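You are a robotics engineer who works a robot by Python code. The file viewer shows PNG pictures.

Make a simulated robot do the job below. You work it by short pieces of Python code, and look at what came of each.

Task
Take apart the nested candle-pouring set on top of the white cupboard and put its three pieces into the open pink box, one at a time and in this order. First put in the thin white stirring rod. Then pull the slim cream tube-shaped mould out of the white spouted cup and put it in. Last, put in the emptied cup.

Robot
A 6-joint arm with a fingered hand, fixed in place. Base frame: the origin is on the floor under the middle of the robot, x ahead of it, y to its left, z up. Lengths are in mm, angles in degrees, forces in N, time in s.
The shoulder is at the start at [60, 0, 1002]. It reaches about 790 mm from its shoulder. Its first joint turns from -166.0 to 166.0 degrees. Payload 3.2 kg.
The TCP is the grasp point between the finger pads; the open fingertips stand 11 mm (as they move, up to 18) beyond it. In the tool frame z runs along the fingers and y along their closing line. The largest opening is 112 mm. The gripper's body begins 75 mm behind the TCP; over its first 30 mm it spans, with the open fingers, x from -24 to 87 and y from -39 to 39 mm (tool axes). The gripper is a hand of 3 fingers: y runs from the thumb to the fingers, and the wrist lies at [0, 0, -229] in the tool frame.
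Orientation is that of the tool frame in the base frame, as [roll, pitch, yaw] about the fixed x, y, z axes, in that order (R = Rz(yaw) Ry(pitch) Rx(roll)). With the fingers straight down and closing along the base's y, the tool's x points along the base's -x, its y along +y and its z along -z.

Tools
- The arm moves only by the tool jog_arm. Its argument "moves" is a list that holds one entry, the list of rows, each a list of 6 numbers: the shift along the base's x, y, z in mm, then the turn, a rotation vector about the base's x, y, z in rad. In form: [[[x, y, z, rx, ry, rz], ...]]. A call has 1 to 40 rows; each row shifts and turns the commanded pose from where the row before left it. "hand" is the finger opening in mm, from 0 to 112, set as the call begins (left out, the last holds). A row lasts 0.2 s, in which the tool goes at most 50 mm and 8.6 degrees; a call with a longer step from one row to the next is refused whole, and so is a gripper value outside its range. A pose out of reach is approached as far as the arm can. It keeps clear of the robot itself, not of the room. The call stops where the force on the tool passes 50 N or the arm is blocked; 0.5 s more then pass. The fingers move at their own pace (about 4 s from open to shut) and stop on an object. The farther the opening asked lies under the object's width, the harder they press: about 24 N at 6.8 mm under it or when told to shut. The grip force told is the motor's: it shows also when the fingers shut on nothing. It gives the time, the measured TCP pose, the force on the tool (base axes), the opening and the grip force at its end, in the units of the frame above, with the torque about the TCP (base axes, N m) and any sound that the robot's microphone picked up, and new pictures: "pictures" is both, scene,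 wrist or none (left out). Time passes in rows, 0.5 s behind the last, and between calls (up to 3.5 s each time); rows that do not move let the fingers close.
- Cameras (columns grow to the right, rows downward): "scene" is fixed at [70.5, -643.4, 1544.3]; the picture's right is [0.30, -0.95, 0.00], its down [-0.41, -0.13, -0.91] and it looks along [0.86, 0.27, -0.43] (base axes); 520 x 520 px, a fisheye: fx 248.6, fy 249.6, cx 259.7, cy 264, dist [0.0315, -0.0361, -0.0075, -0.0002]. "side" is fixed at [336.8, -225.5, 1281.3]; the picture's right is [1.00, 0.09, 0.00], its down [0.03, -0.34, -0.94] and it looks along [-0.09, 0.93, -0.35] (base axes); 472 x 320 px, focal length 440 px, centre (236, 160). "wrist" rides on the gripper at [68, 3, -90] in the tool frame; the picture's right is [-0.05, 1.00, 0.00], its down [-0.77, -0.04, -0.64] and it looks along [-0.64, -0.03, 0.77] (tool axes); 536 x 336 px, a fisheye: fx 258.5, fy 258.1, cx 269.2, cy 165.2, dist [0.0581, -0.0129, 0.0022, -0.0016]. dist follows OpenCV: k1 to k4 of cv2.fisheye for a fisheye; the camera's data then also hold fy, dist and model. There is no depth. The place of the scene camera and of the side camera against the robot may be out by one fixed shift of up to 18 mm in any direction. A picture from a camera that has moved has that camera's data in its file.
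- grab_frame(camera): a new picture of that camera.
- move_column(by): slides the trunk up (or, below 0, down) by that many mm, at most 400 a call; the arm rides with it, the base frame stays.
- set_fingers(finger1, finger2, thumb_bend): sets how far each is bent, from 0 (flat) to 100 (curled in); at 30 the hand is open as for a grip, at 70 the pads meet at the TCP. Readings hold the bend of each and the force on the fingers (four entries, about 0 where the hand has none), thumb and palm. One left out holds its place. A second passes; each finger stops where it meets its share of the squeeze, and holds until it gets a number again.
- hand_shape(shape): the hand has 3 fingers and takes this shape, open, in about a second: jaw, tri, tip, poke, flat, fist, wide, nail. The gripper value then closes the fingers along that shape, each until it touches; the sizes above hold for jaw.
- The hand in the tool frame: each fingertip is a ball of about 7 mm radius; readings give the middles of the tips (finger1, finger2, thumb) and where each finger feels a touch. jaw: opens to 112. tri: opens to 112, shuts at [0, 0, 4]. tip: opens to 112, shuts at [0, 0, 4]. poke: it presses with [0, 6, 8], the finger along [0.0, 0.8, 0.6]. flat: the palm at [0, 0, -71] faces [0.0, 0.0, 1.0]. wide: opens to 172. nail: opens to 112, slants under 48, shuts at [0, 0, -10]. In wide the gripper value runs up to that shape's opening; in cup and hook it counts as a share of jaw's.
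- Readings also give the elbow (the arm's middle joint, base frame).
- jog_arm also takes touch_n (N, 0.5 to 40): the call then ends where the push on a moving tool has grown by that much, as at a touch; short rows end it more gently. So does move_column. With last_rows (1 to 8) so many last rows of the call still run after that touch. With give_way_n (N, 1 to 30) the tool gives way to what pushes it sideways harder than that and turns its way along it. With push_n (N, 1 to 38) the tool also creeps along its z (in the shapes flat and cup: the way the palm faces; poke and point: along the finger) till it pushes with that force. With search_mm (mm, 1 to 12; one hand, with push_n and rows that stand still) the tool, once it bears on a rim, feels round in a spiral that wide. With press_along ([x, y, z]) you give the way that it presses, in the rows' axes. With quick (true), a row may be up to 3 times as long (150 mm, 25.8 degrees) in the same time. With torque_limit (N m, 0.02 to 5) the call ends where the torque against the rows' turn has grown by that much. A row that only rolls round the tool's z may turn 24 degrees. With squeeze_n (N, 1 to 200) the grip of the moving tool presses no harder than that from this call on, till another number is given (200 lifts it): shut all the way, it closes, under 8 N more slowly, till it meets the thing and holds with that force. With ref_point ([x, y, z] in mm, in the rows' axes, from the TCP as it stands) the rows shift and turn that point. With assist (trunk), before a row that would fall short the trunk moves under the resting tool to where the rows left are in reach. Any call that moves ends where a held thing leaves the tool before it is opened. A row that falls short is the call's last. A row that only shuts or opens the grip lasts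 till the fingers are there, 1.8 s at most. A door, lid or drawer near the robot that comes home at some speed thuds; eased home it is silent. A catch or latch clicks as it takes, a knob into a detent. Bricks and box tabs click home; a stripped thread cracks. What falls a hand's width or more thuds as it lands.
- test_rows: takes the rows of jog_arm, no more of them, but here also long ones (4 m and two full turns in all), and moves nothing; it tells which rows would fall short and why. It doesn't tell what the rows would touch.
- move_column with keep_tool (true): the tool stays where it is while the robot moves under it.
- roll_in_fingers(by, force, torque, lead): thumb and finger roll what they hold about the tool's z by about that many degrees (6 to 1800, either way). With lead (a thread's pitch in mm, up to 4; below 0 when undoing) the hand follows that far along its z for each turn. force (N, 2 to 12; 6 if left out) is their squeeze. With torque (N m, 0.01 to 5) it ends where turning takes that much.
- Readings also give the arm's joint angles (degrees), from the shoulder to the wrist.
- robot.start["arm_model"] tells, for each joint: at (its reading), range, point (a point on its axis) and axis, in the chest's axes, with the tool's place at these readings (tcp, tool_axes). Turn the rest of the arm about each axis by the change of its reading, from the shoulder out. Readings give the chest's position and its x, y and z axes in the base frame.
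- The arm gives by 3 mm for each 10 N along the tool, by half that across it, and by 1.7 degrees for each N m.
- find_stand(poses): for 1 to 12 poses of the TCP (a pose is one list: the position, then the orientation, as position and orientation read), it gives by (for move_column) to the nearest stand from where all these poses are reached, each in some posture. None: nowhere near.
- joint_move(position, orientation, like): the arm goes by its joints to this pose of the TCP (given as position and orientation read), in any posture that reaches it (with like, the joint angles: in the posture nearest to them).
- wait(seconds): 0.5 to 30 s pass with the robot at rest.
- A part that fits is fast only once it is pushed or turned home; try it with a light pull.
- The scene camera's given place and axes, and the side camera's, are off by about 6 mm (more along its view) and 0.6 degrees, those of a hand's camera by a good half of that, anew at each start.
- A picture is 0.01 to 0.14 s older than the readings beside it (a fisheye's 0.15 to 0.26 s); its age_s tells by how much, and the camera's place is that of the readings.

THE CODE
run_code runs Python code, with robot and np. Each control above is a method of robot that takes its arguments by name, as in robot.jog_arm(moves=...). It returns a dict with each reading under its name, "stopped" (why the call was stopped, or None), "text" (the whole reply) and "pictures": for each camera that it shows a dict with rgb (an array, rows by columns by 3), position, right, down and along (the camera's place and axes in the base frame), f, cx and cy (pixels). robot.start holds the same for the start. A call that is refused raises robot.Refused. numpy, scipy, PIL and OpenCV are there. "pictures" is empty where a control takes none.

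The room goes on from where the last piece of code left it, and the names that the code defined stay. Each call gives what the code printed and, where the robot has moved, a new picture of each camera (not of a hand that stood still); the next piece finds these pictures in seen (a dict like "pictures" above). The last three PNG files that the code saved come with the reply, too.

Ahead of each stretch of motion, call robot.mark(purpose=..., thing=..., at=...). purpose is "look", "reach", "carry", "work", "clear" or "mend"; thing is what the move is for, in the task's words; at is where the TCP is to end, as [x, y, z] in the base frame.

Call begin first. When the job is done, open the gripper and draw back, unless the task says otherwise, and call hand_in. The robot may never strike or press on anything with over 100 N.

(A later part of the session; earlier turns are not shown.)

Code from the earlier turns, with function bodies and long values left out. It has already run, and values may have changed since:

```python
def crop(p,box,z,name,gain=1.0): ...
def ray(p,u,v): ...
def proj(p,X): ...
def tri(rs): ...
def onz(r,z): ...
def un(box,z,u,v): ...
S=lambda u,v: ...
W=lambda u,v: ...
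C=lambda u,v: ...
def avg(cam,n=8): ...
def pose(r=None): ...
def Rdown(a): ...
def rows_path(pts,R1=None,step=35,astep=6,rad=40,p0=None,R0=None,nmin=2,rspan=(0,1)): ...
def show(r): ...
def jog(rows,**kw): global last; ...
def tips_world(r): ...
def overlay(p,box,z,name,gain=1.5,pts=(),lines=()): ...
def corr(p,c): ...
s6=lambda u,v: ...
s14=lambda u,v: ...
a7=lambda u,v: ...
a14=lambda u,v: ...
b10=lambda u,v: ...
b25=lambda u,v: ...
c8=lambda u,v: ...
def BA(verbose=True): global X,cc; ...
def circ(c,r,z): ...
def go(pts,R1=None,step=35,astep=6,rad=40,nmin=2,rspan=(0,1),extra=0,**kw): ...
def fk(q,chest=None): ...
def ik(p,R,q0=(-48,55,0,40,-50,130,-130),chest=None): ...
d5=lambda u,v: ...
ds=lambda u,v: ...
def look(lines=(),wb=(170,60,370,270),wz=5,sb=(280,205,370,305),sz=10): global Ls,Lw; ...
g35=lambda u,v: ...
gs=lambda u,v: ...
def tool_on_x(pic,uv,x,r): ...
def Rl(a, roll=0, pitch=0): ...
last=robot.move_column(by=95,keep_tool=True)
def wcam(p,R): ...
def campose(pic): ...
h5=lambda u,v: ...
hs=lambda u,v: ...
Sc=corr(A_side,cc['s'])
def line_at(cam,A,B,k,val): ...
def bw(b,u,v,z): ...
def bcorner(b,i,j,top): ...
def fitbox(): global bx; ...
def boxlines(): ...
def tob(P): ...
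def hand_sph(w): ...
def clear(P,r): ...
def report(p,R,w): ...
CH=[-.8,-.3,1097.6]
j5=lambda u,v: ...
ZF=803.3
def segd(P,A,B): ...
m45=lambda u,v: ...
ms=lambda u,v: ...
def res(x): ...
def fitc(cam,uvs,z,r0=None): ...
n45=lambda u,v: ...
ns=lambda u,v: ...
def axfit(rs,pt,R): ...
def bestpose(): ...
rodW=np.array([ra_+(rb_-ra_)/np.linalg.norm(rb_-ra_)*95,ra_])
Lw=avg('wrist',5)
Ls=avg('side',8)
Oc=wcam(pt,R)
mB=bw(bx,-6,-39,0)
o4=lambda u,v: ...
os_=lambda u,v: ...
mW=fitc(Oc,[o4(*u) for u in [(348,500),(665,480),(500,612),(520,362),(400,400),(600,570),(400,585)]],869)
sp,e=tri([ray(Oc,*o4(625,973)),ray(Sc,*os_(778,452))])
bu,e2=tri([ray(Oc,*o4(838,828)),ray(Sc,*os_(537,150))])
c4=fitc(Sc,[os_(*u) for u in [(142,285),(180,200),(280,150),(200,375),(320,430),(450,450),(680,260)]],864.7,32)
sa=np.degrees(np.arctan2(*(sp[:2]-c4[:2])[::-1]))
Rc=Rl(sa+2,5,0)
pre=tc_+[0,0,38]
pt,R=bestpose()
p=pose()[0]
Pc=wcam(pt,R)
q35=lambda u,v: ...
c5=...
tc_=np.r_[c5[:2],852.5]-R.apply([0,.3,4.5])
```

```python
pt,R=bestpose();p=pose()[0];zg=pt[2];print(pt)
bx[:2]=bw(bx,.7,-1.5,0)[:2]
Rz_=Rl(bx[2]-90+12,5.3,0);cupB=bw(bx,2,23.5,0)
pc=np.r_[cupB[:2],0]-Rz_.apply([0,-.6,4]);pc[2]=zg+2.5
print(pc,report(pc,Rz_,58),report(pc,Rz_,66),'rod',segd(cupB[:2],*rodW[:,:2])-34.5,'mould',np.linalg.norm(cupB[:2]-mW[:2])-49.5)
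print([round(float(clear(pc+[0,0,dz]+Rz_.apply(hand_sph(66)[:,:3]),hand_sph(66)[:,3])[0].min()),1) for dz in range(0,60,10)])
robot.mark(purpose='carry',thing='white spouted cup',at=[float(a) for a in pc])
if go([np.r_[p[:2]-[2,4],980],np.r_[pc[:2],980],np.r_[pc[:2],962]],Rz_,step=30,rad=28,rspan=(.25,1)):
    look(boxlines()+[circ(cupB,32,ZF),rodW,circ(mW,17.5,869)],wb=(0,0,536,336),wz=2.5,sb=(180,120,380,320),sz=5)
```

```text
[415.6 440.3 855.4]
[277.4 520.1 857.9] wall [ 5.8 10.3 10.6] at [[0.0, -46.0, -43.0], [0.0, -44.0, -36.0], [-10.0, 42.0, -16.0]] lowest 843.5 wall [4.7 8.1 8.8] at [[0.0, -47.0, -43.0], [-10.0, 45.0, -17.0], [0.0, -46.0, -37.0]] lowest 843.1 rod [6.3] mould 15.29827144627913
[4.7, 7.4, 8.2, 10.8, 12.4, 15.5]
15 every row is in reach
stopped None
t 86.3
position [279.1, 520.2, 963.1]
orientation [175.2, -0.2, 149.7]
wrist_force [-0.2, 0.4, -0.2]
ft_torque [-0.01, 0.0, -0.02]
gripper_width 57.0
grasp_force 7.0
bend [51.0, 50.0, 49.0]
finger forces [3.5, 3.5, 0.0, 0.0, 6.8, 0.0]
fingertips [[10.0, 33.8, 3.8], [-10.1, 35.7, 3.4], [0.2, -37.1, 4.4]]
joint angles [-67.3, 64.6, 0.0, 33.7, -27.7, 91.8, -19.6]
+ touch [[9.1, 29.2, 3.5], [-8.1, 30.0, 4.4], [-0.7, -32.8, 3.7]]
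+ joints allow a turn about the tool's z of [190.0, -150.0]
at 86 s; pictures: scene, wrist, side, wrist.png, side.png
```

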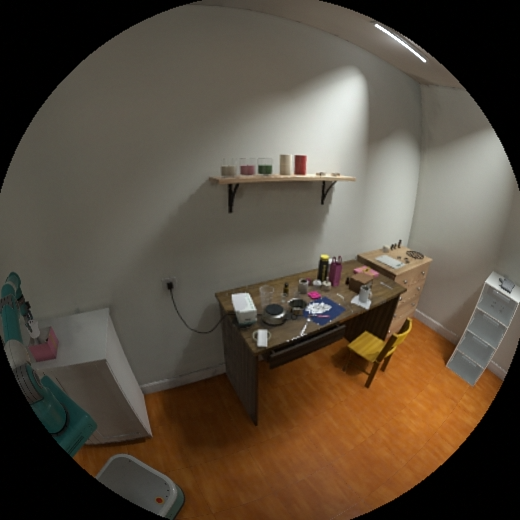

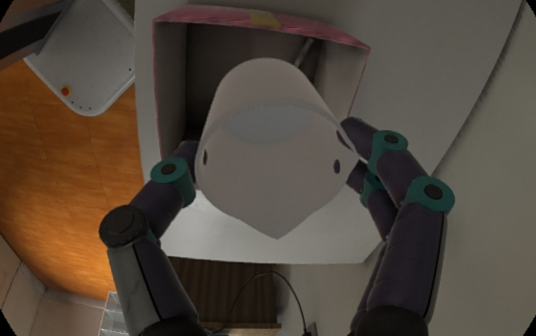

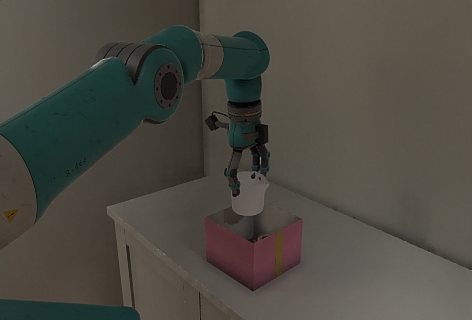

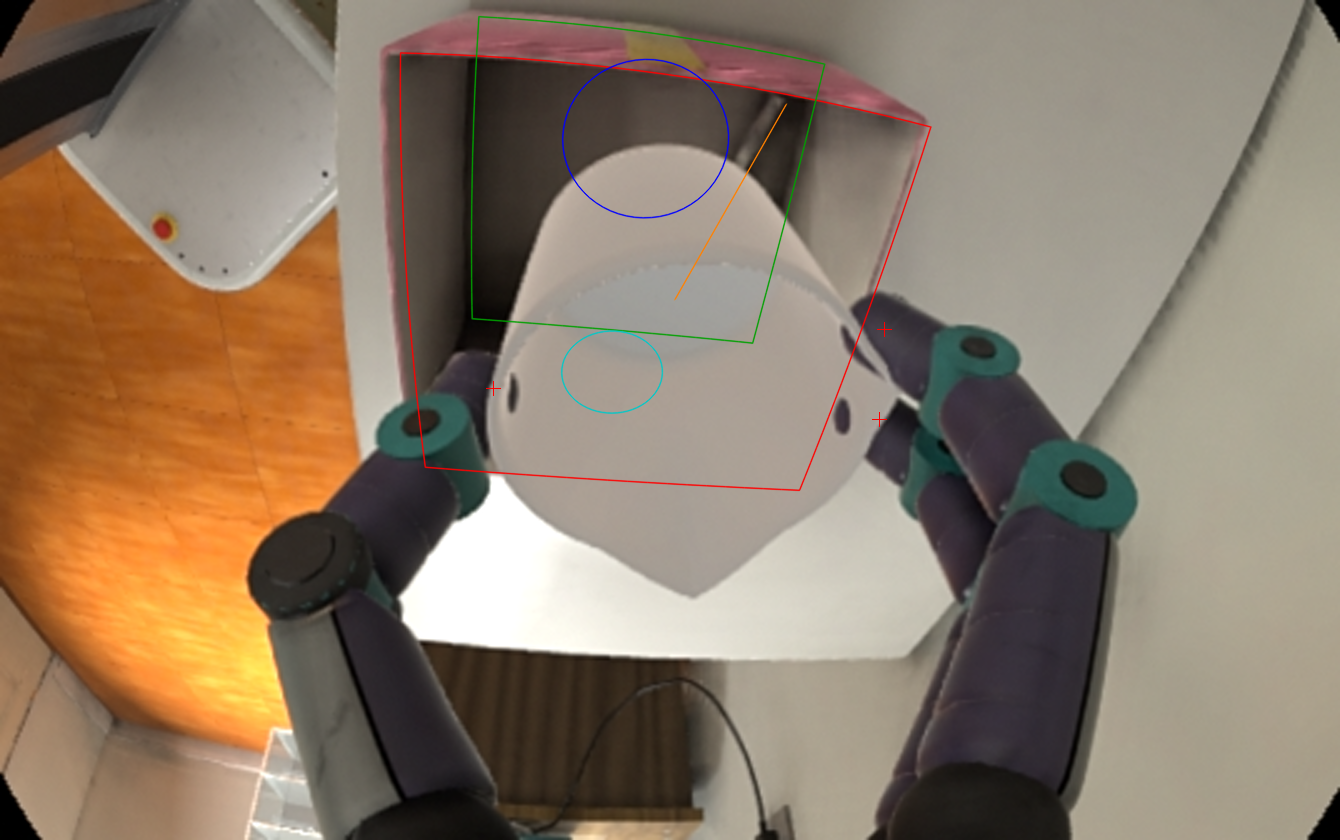

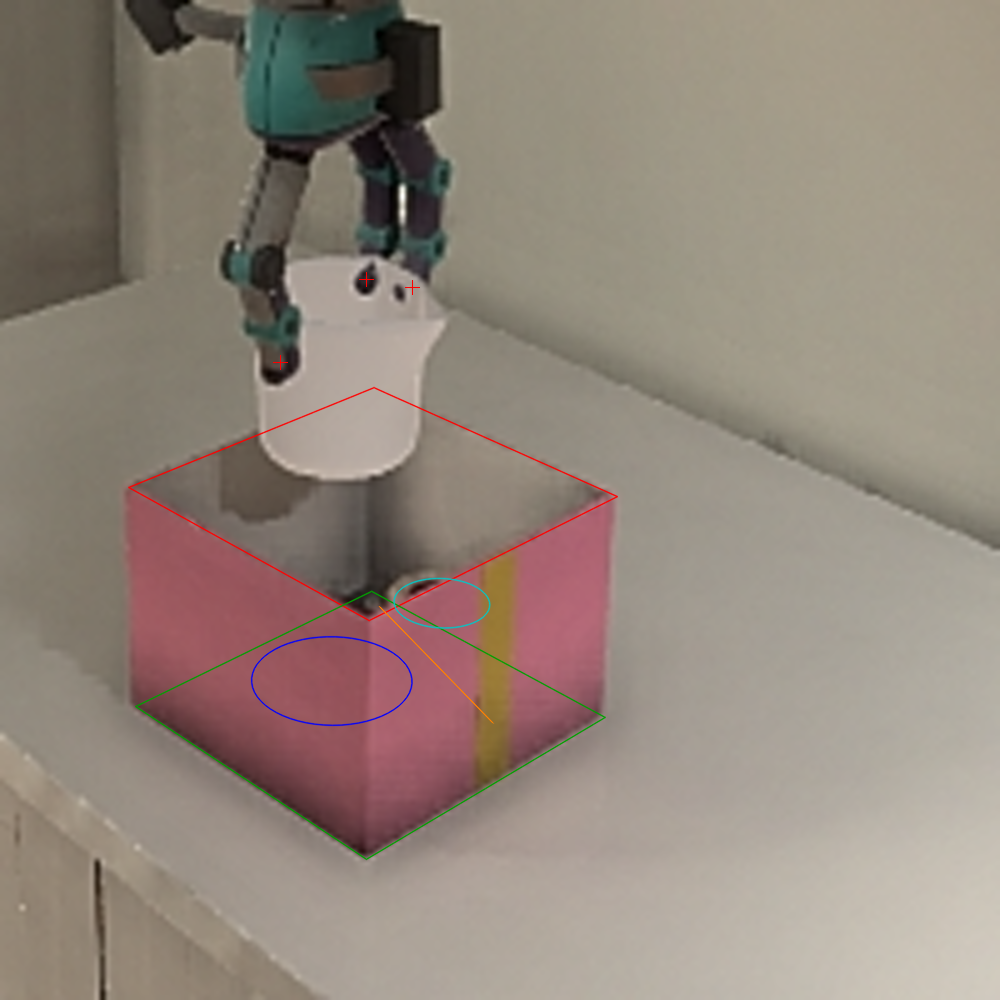

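```python
pt,R=bestpose();p=pose()[0];Qc=wcam(pt,R)
E={nm:tob(onz(ray(Qc,*b25(*u)),897))[0] for nm,u in [('far-left',(926,122)),('near-left',(384,50)),('far',(870,290)),('near',(402,390)),('left',(650,69))]};print(E)
print('rod',tob(onz(ray(Qc,*b25(778,102)),806)),tob(onz(ray(Qc,*b25(742,162)),806)),'tcp',tob(pt))
du=np.mean([E[k][0] for k in ('far-left','near-left','far','near')]);dv=E['left'][1]-65.5;print(du,dv)
cupB=bw(bx,1.5+du,23.5+.6*dv,0);pc=np.r_[cupB[:2],0]-R.apply([0,-.6,4]);pc[2]=zg+2.5;print(pc,pc-pt)
assert np.linalg.norm((pc-pt)[:2])<7
robot.mark(purpose='carry',thing='white spouted cup',at=[float(a) for a in pc])
e=p-pt
if go([np.r_[pc[:2],930]+e,pc+[0,0,11]+e],step=17,rad=14) and last['stopped'] is None and np.linalg.norm(last['wrist_force'])<2.5:
    jog([[0,0,z,0,0,0] for z in [-3,-2.5,-2]+[-1.]*9],touch_n=1.5)
look(boxlines()+[rodW,circ(mW,17.5,869)],wb=(0,0,536,336),wz=2.5,sb=(180,120,380,320),sz=5);print(bestpose()[0])
```

```text
{'far-left': array([ 64.3,  65.3, 897. ]), 'near-left': array([-68.1,  64.9, 897. ]), 'far': array([ 64.3,  15.3, 897. ]), 'near': array([-68.6, -33.7, 897. ]), 'left': array([ -6.2,  65.1, 897. ])}
rod [[ 49.8  46.8 806. ]] [[ 41.1  20.8 806. ]] tcp [[  2.7  22.9 963.2]]
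-2.0440946502260644 -0.44847214140730784
[275.9 518.  857.9] [  -2.3   -1.9 -105.3]
9 every row is in reach
stopped None
t 88.3
position [277.2, 517.7, 869.2]
orientation [174.8, 0.2, 149.7]
wrist_force [0.5, -0.3, -0.5]
ft_torque [0.01, 0.01, -0.03]
gripper_width 57.0
grasp_force 6.9
bend [51.0, 50.0, 49.0]
finger forces [3.5, 3.5, 0.0, 0.0, 6.8, 0.1]
fingertips [[10.0, 33.8, 3.8], [-10.1, 35.7, 3.4], [0.2, -37.1, 4.4]]
joint angles [-67.6, 69.1, 0.0, 44.9, -20.8, 71.7, -11.5]
+ touch [[7.6, 29.0, 4.5], [-8.3, 29.7, 3.8], [-0.7, -32.3, 3.6]]
+ joints allow a turn about the tool's z of [180.0, -160.0]
stopped stopped in row 8: the force on the tool changed by as much as was asked; the commanded pose now lies on the row's line, as far along as the tool got
t 90.4
position [277.7, 518.1, 860.3]
orientation [174.8, 0.2, 149.7]
wrist_force [0.3, -0.7, 0.7]
ft_torque [0.0, 0.02, 0.0]
gripper_width 57.0
grasp_force 7.0
bend [51.0, 50.0, 49.0]
finger forces [3.5, 3.5, 0.0, 0.1, 6.7, 0.1]
fingertips [[10.0, 33.8, 3.8], [-10.1, 35.7, 3.4], [0.2, -37.1, 4.4]]
joint angles [-67.6, 70.2, 0.0, 44.7, -20.4, 70.7, -11.2]
+ touch [[8.9, 29.2, 3.3], [-8.6, 29.9, 4.6], [-0.7, -31.7, 3.9]]
+ joints allow a turn about the tool's z of [180.0, -160.0]
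+ stopped in row 8 the force on the tool changed by as much as was asked; the commanded pose now lies on the row's line, as far along as the tool got
[277.4 518.  859.9]
at 90 s; pictures: scene, wrist, side, wrist.png, side.png
```

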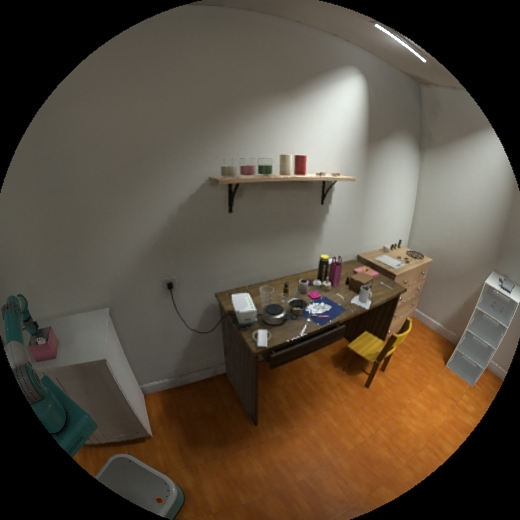

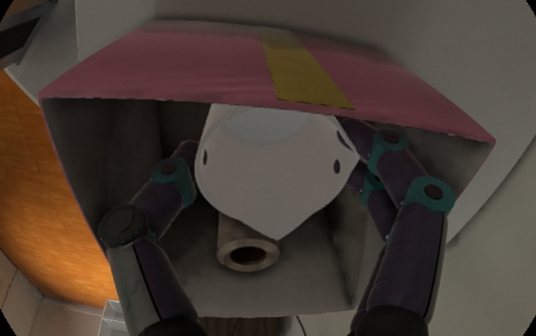

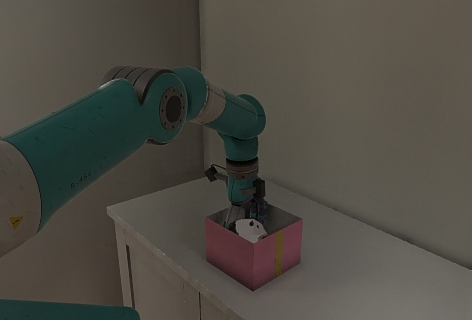

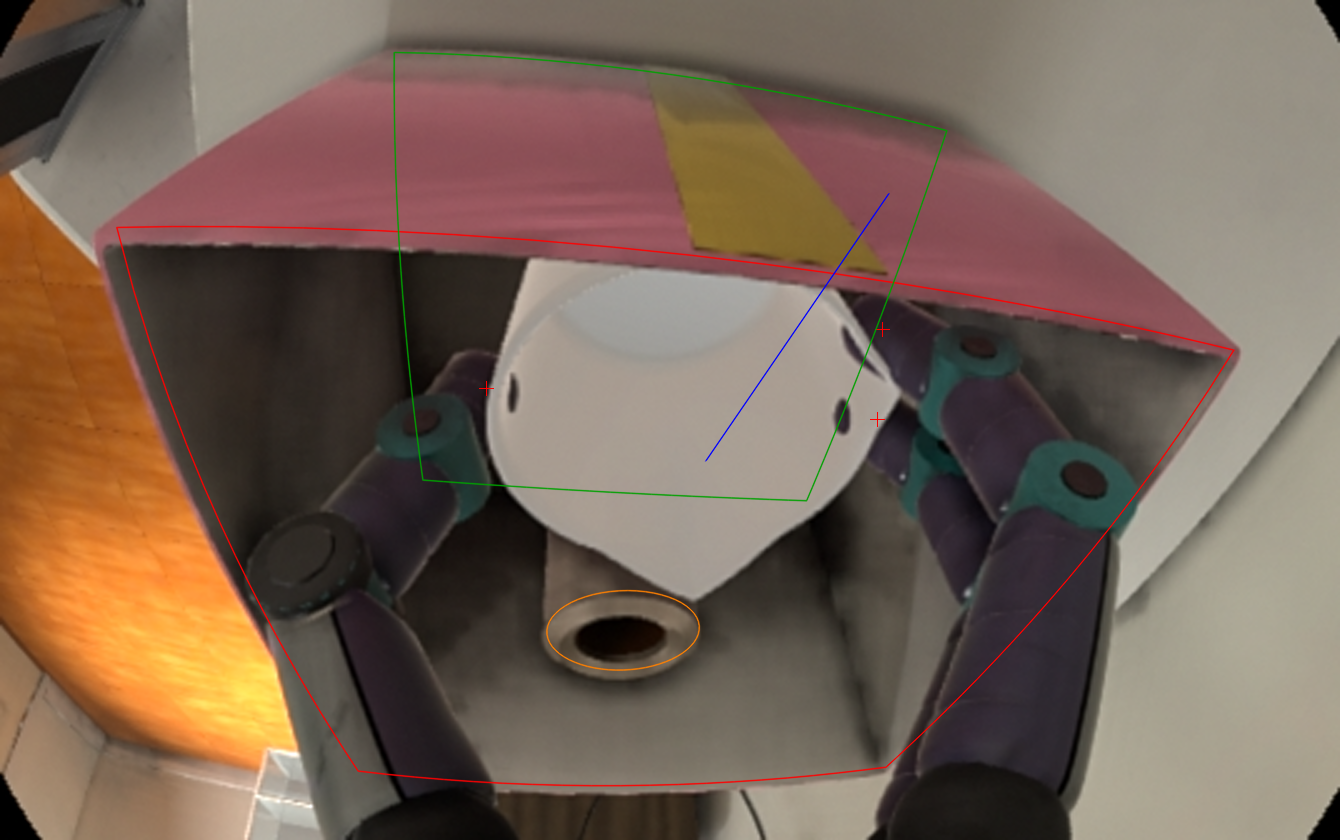

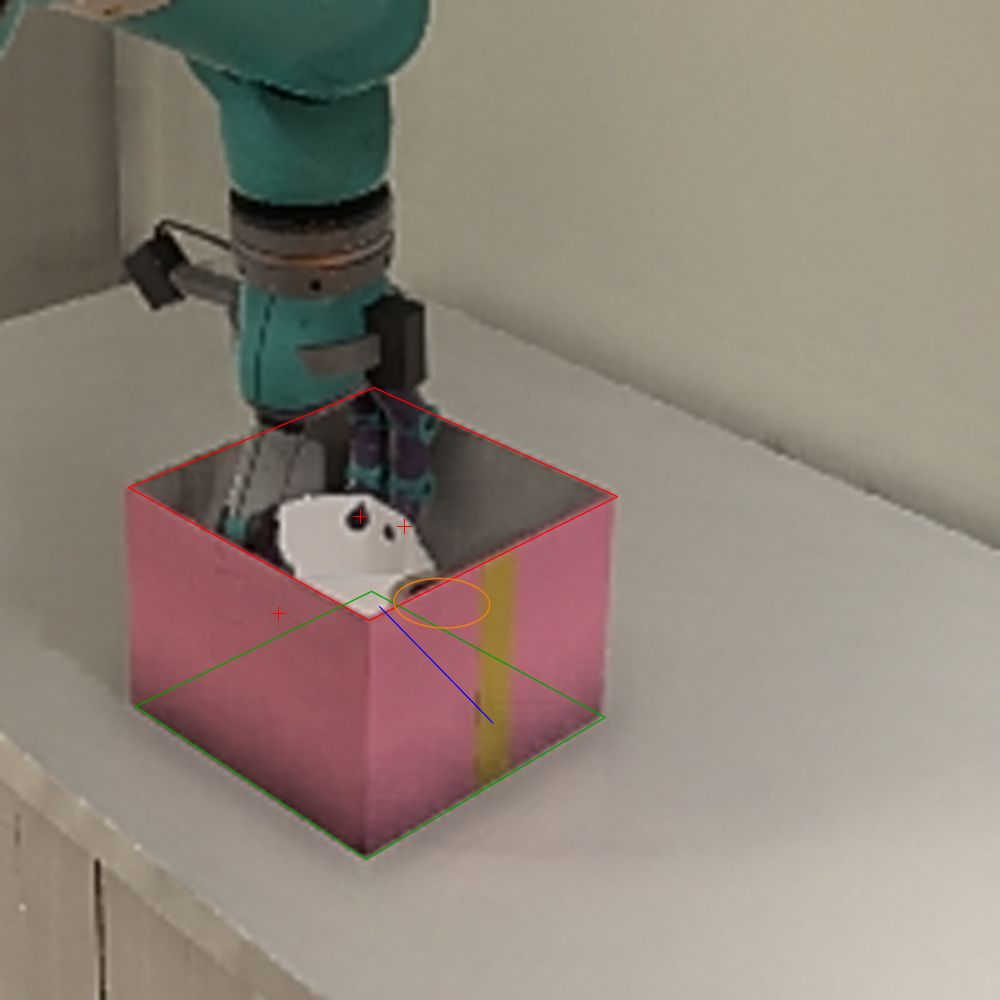

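```python
p=pose()[0];fin=bw(bx,-35,-20,1030)
robot.mark(purpose='clear',thing='white spouted cup',at=[float(a) for a in fin])
jog([[0.]*6]*2,hand=69)
if max(last['finger forces'])<.6:
    go([p+[0,0,105],fin],step=28,rad=45)
look(boxlines(),wb=(100,0,440,200),wz=4,sb=(180,120,380,320),sz=5)
crop(Lw,(170,0,400,160),5,'final.png',2.0)
```

```text
stopped None
t 91.7
position [277.7, 518.3, 859.9]
orientation [174.8, 0.2, 149.7]
wrist_force [-0.1, 0.9, -0.3]
ft_torque [-0.02, -0.02, 0.0]
gripper_width 67.9
grasp_force 0.1
bend [46.0, 46.0, 46.0]
finger forces [0.0, 0.1, 0.1, 0.0, 0.0, 0.0]
fingertips [[9.8, 40.5, 4.0], [-10.6, 40.7, 4.4], [-0.4, -42.3, 3.6]]
joint angles [-67.6, 70.2, 0.0, 44.7, -20.4, 70.5, -11.1]
+ mean force [-0.11, -0.11, 0.72]
+ joints allow a turn about the tool's z of [180.0, -160.0]
11 every row is in reach
stopped None
t 94.4
position [283.7, 462.5, 1028.4]
orientation [174.8, 0.1, 149.7]
wrist_force [0.1, -0.7, 0.0]
ft_torque [-0.01, -0.03, 0.0]
gripper_width 67.9
grasp_force 0.0
bend [46.0, 46.0, 46.0]
finger forces [0.0, 0.1, 0.1, 0.1, 0.1, 0.0]
fingertips [[9.8, 40.5, 4.0], [-10.6, 40.7, 4.4], [-0.4, -42.3, 3.6]]
joint angles [-64.4, 44.5, 0.0, 59.4, -24.9, 84.2, -19.4]
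+ joints allow a turn about the tool's z of [190.0, -150.0]
at 94 s; pictures: scene, wrist, side, wrist.png, side.png, final.png
```

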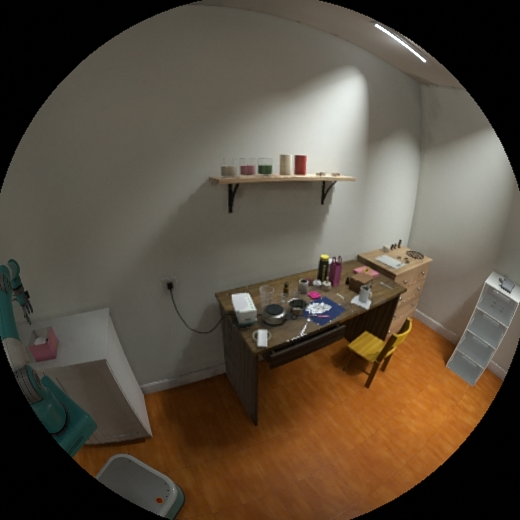

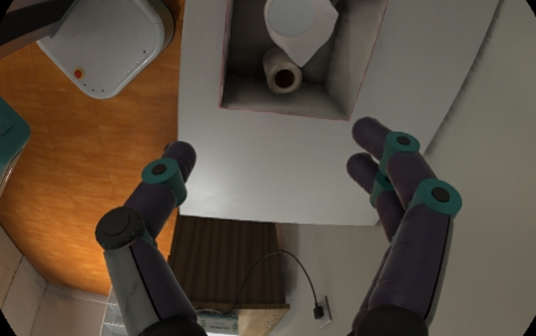

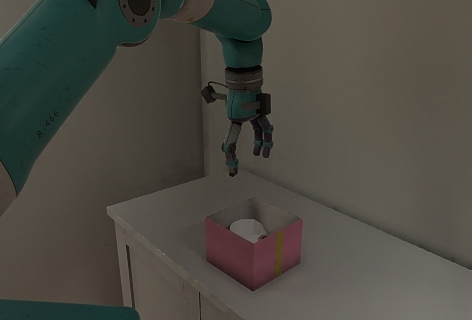

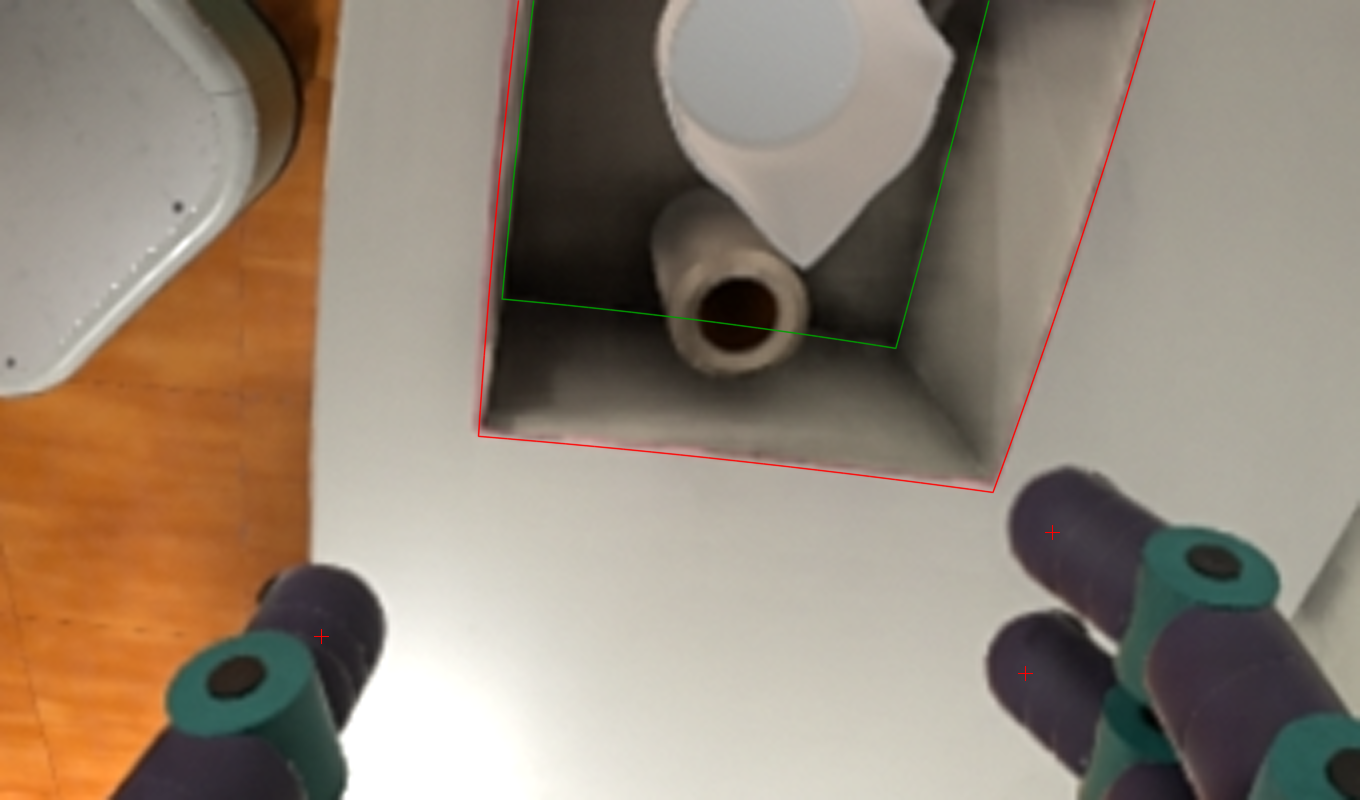

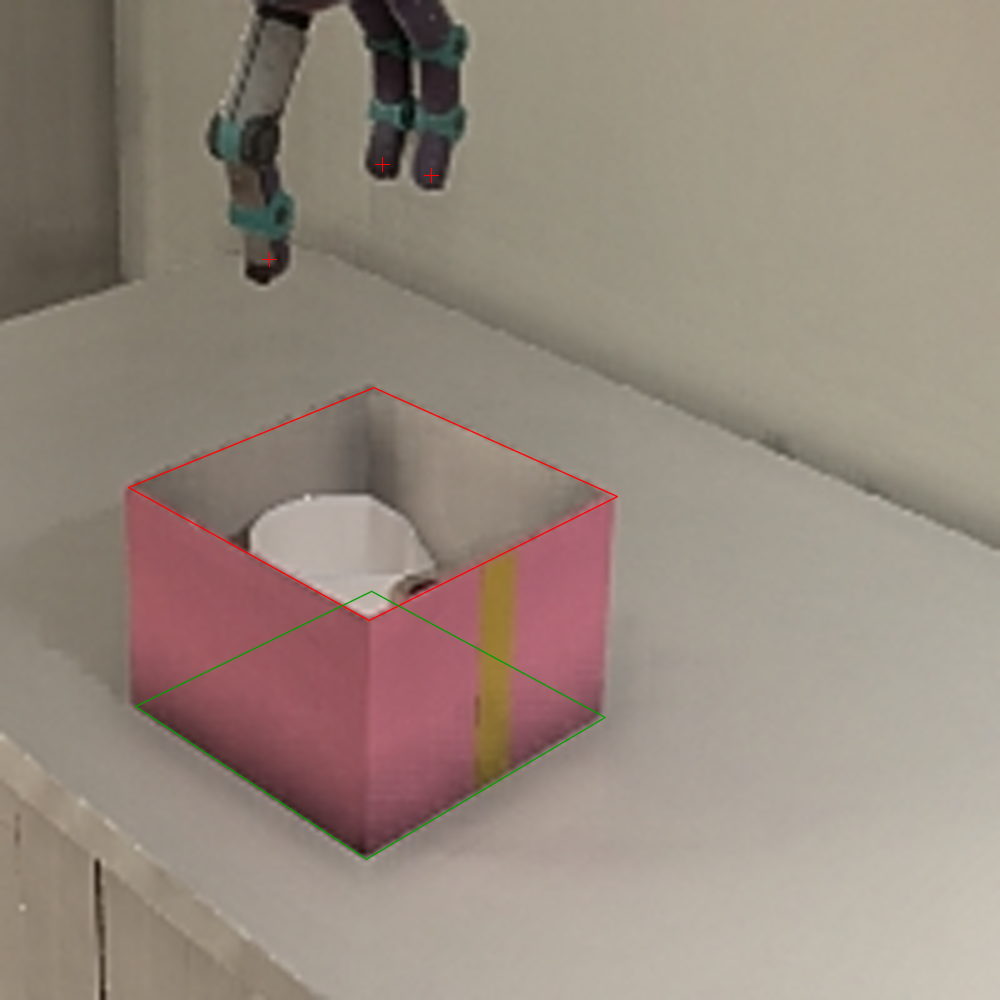

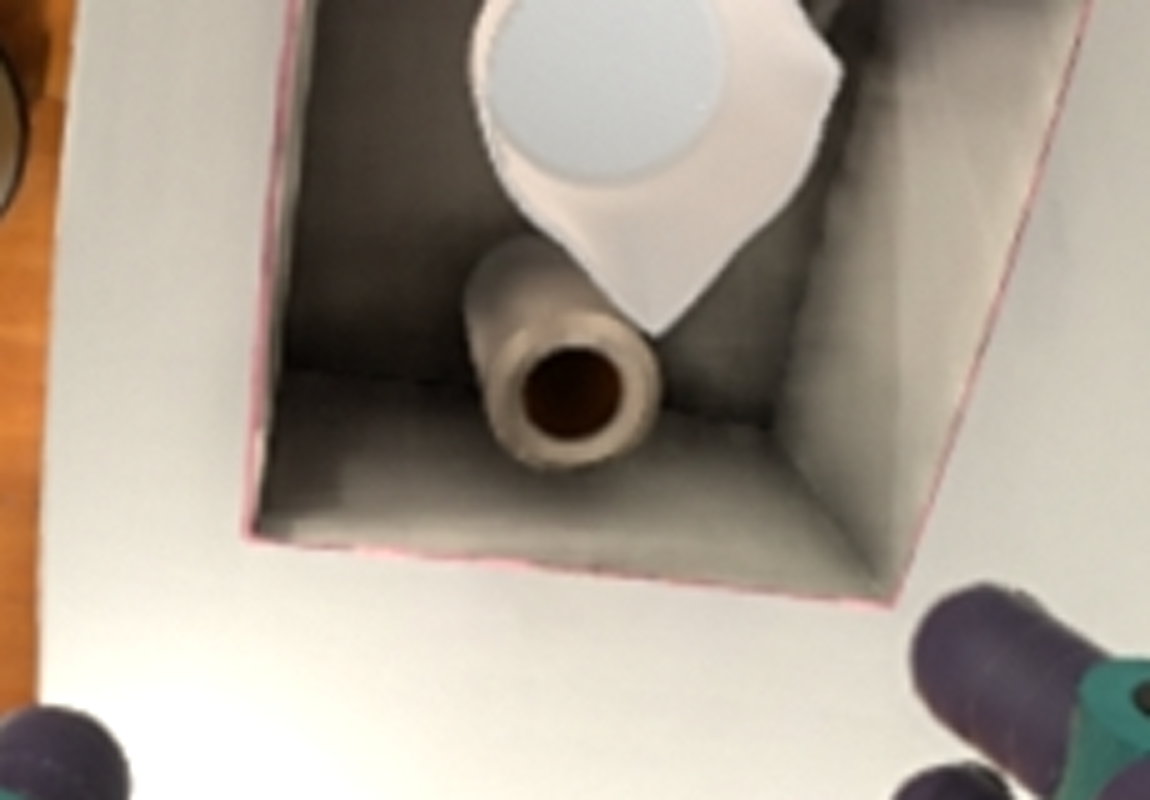

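Request:
hand_in()

```text
Handed in.
```

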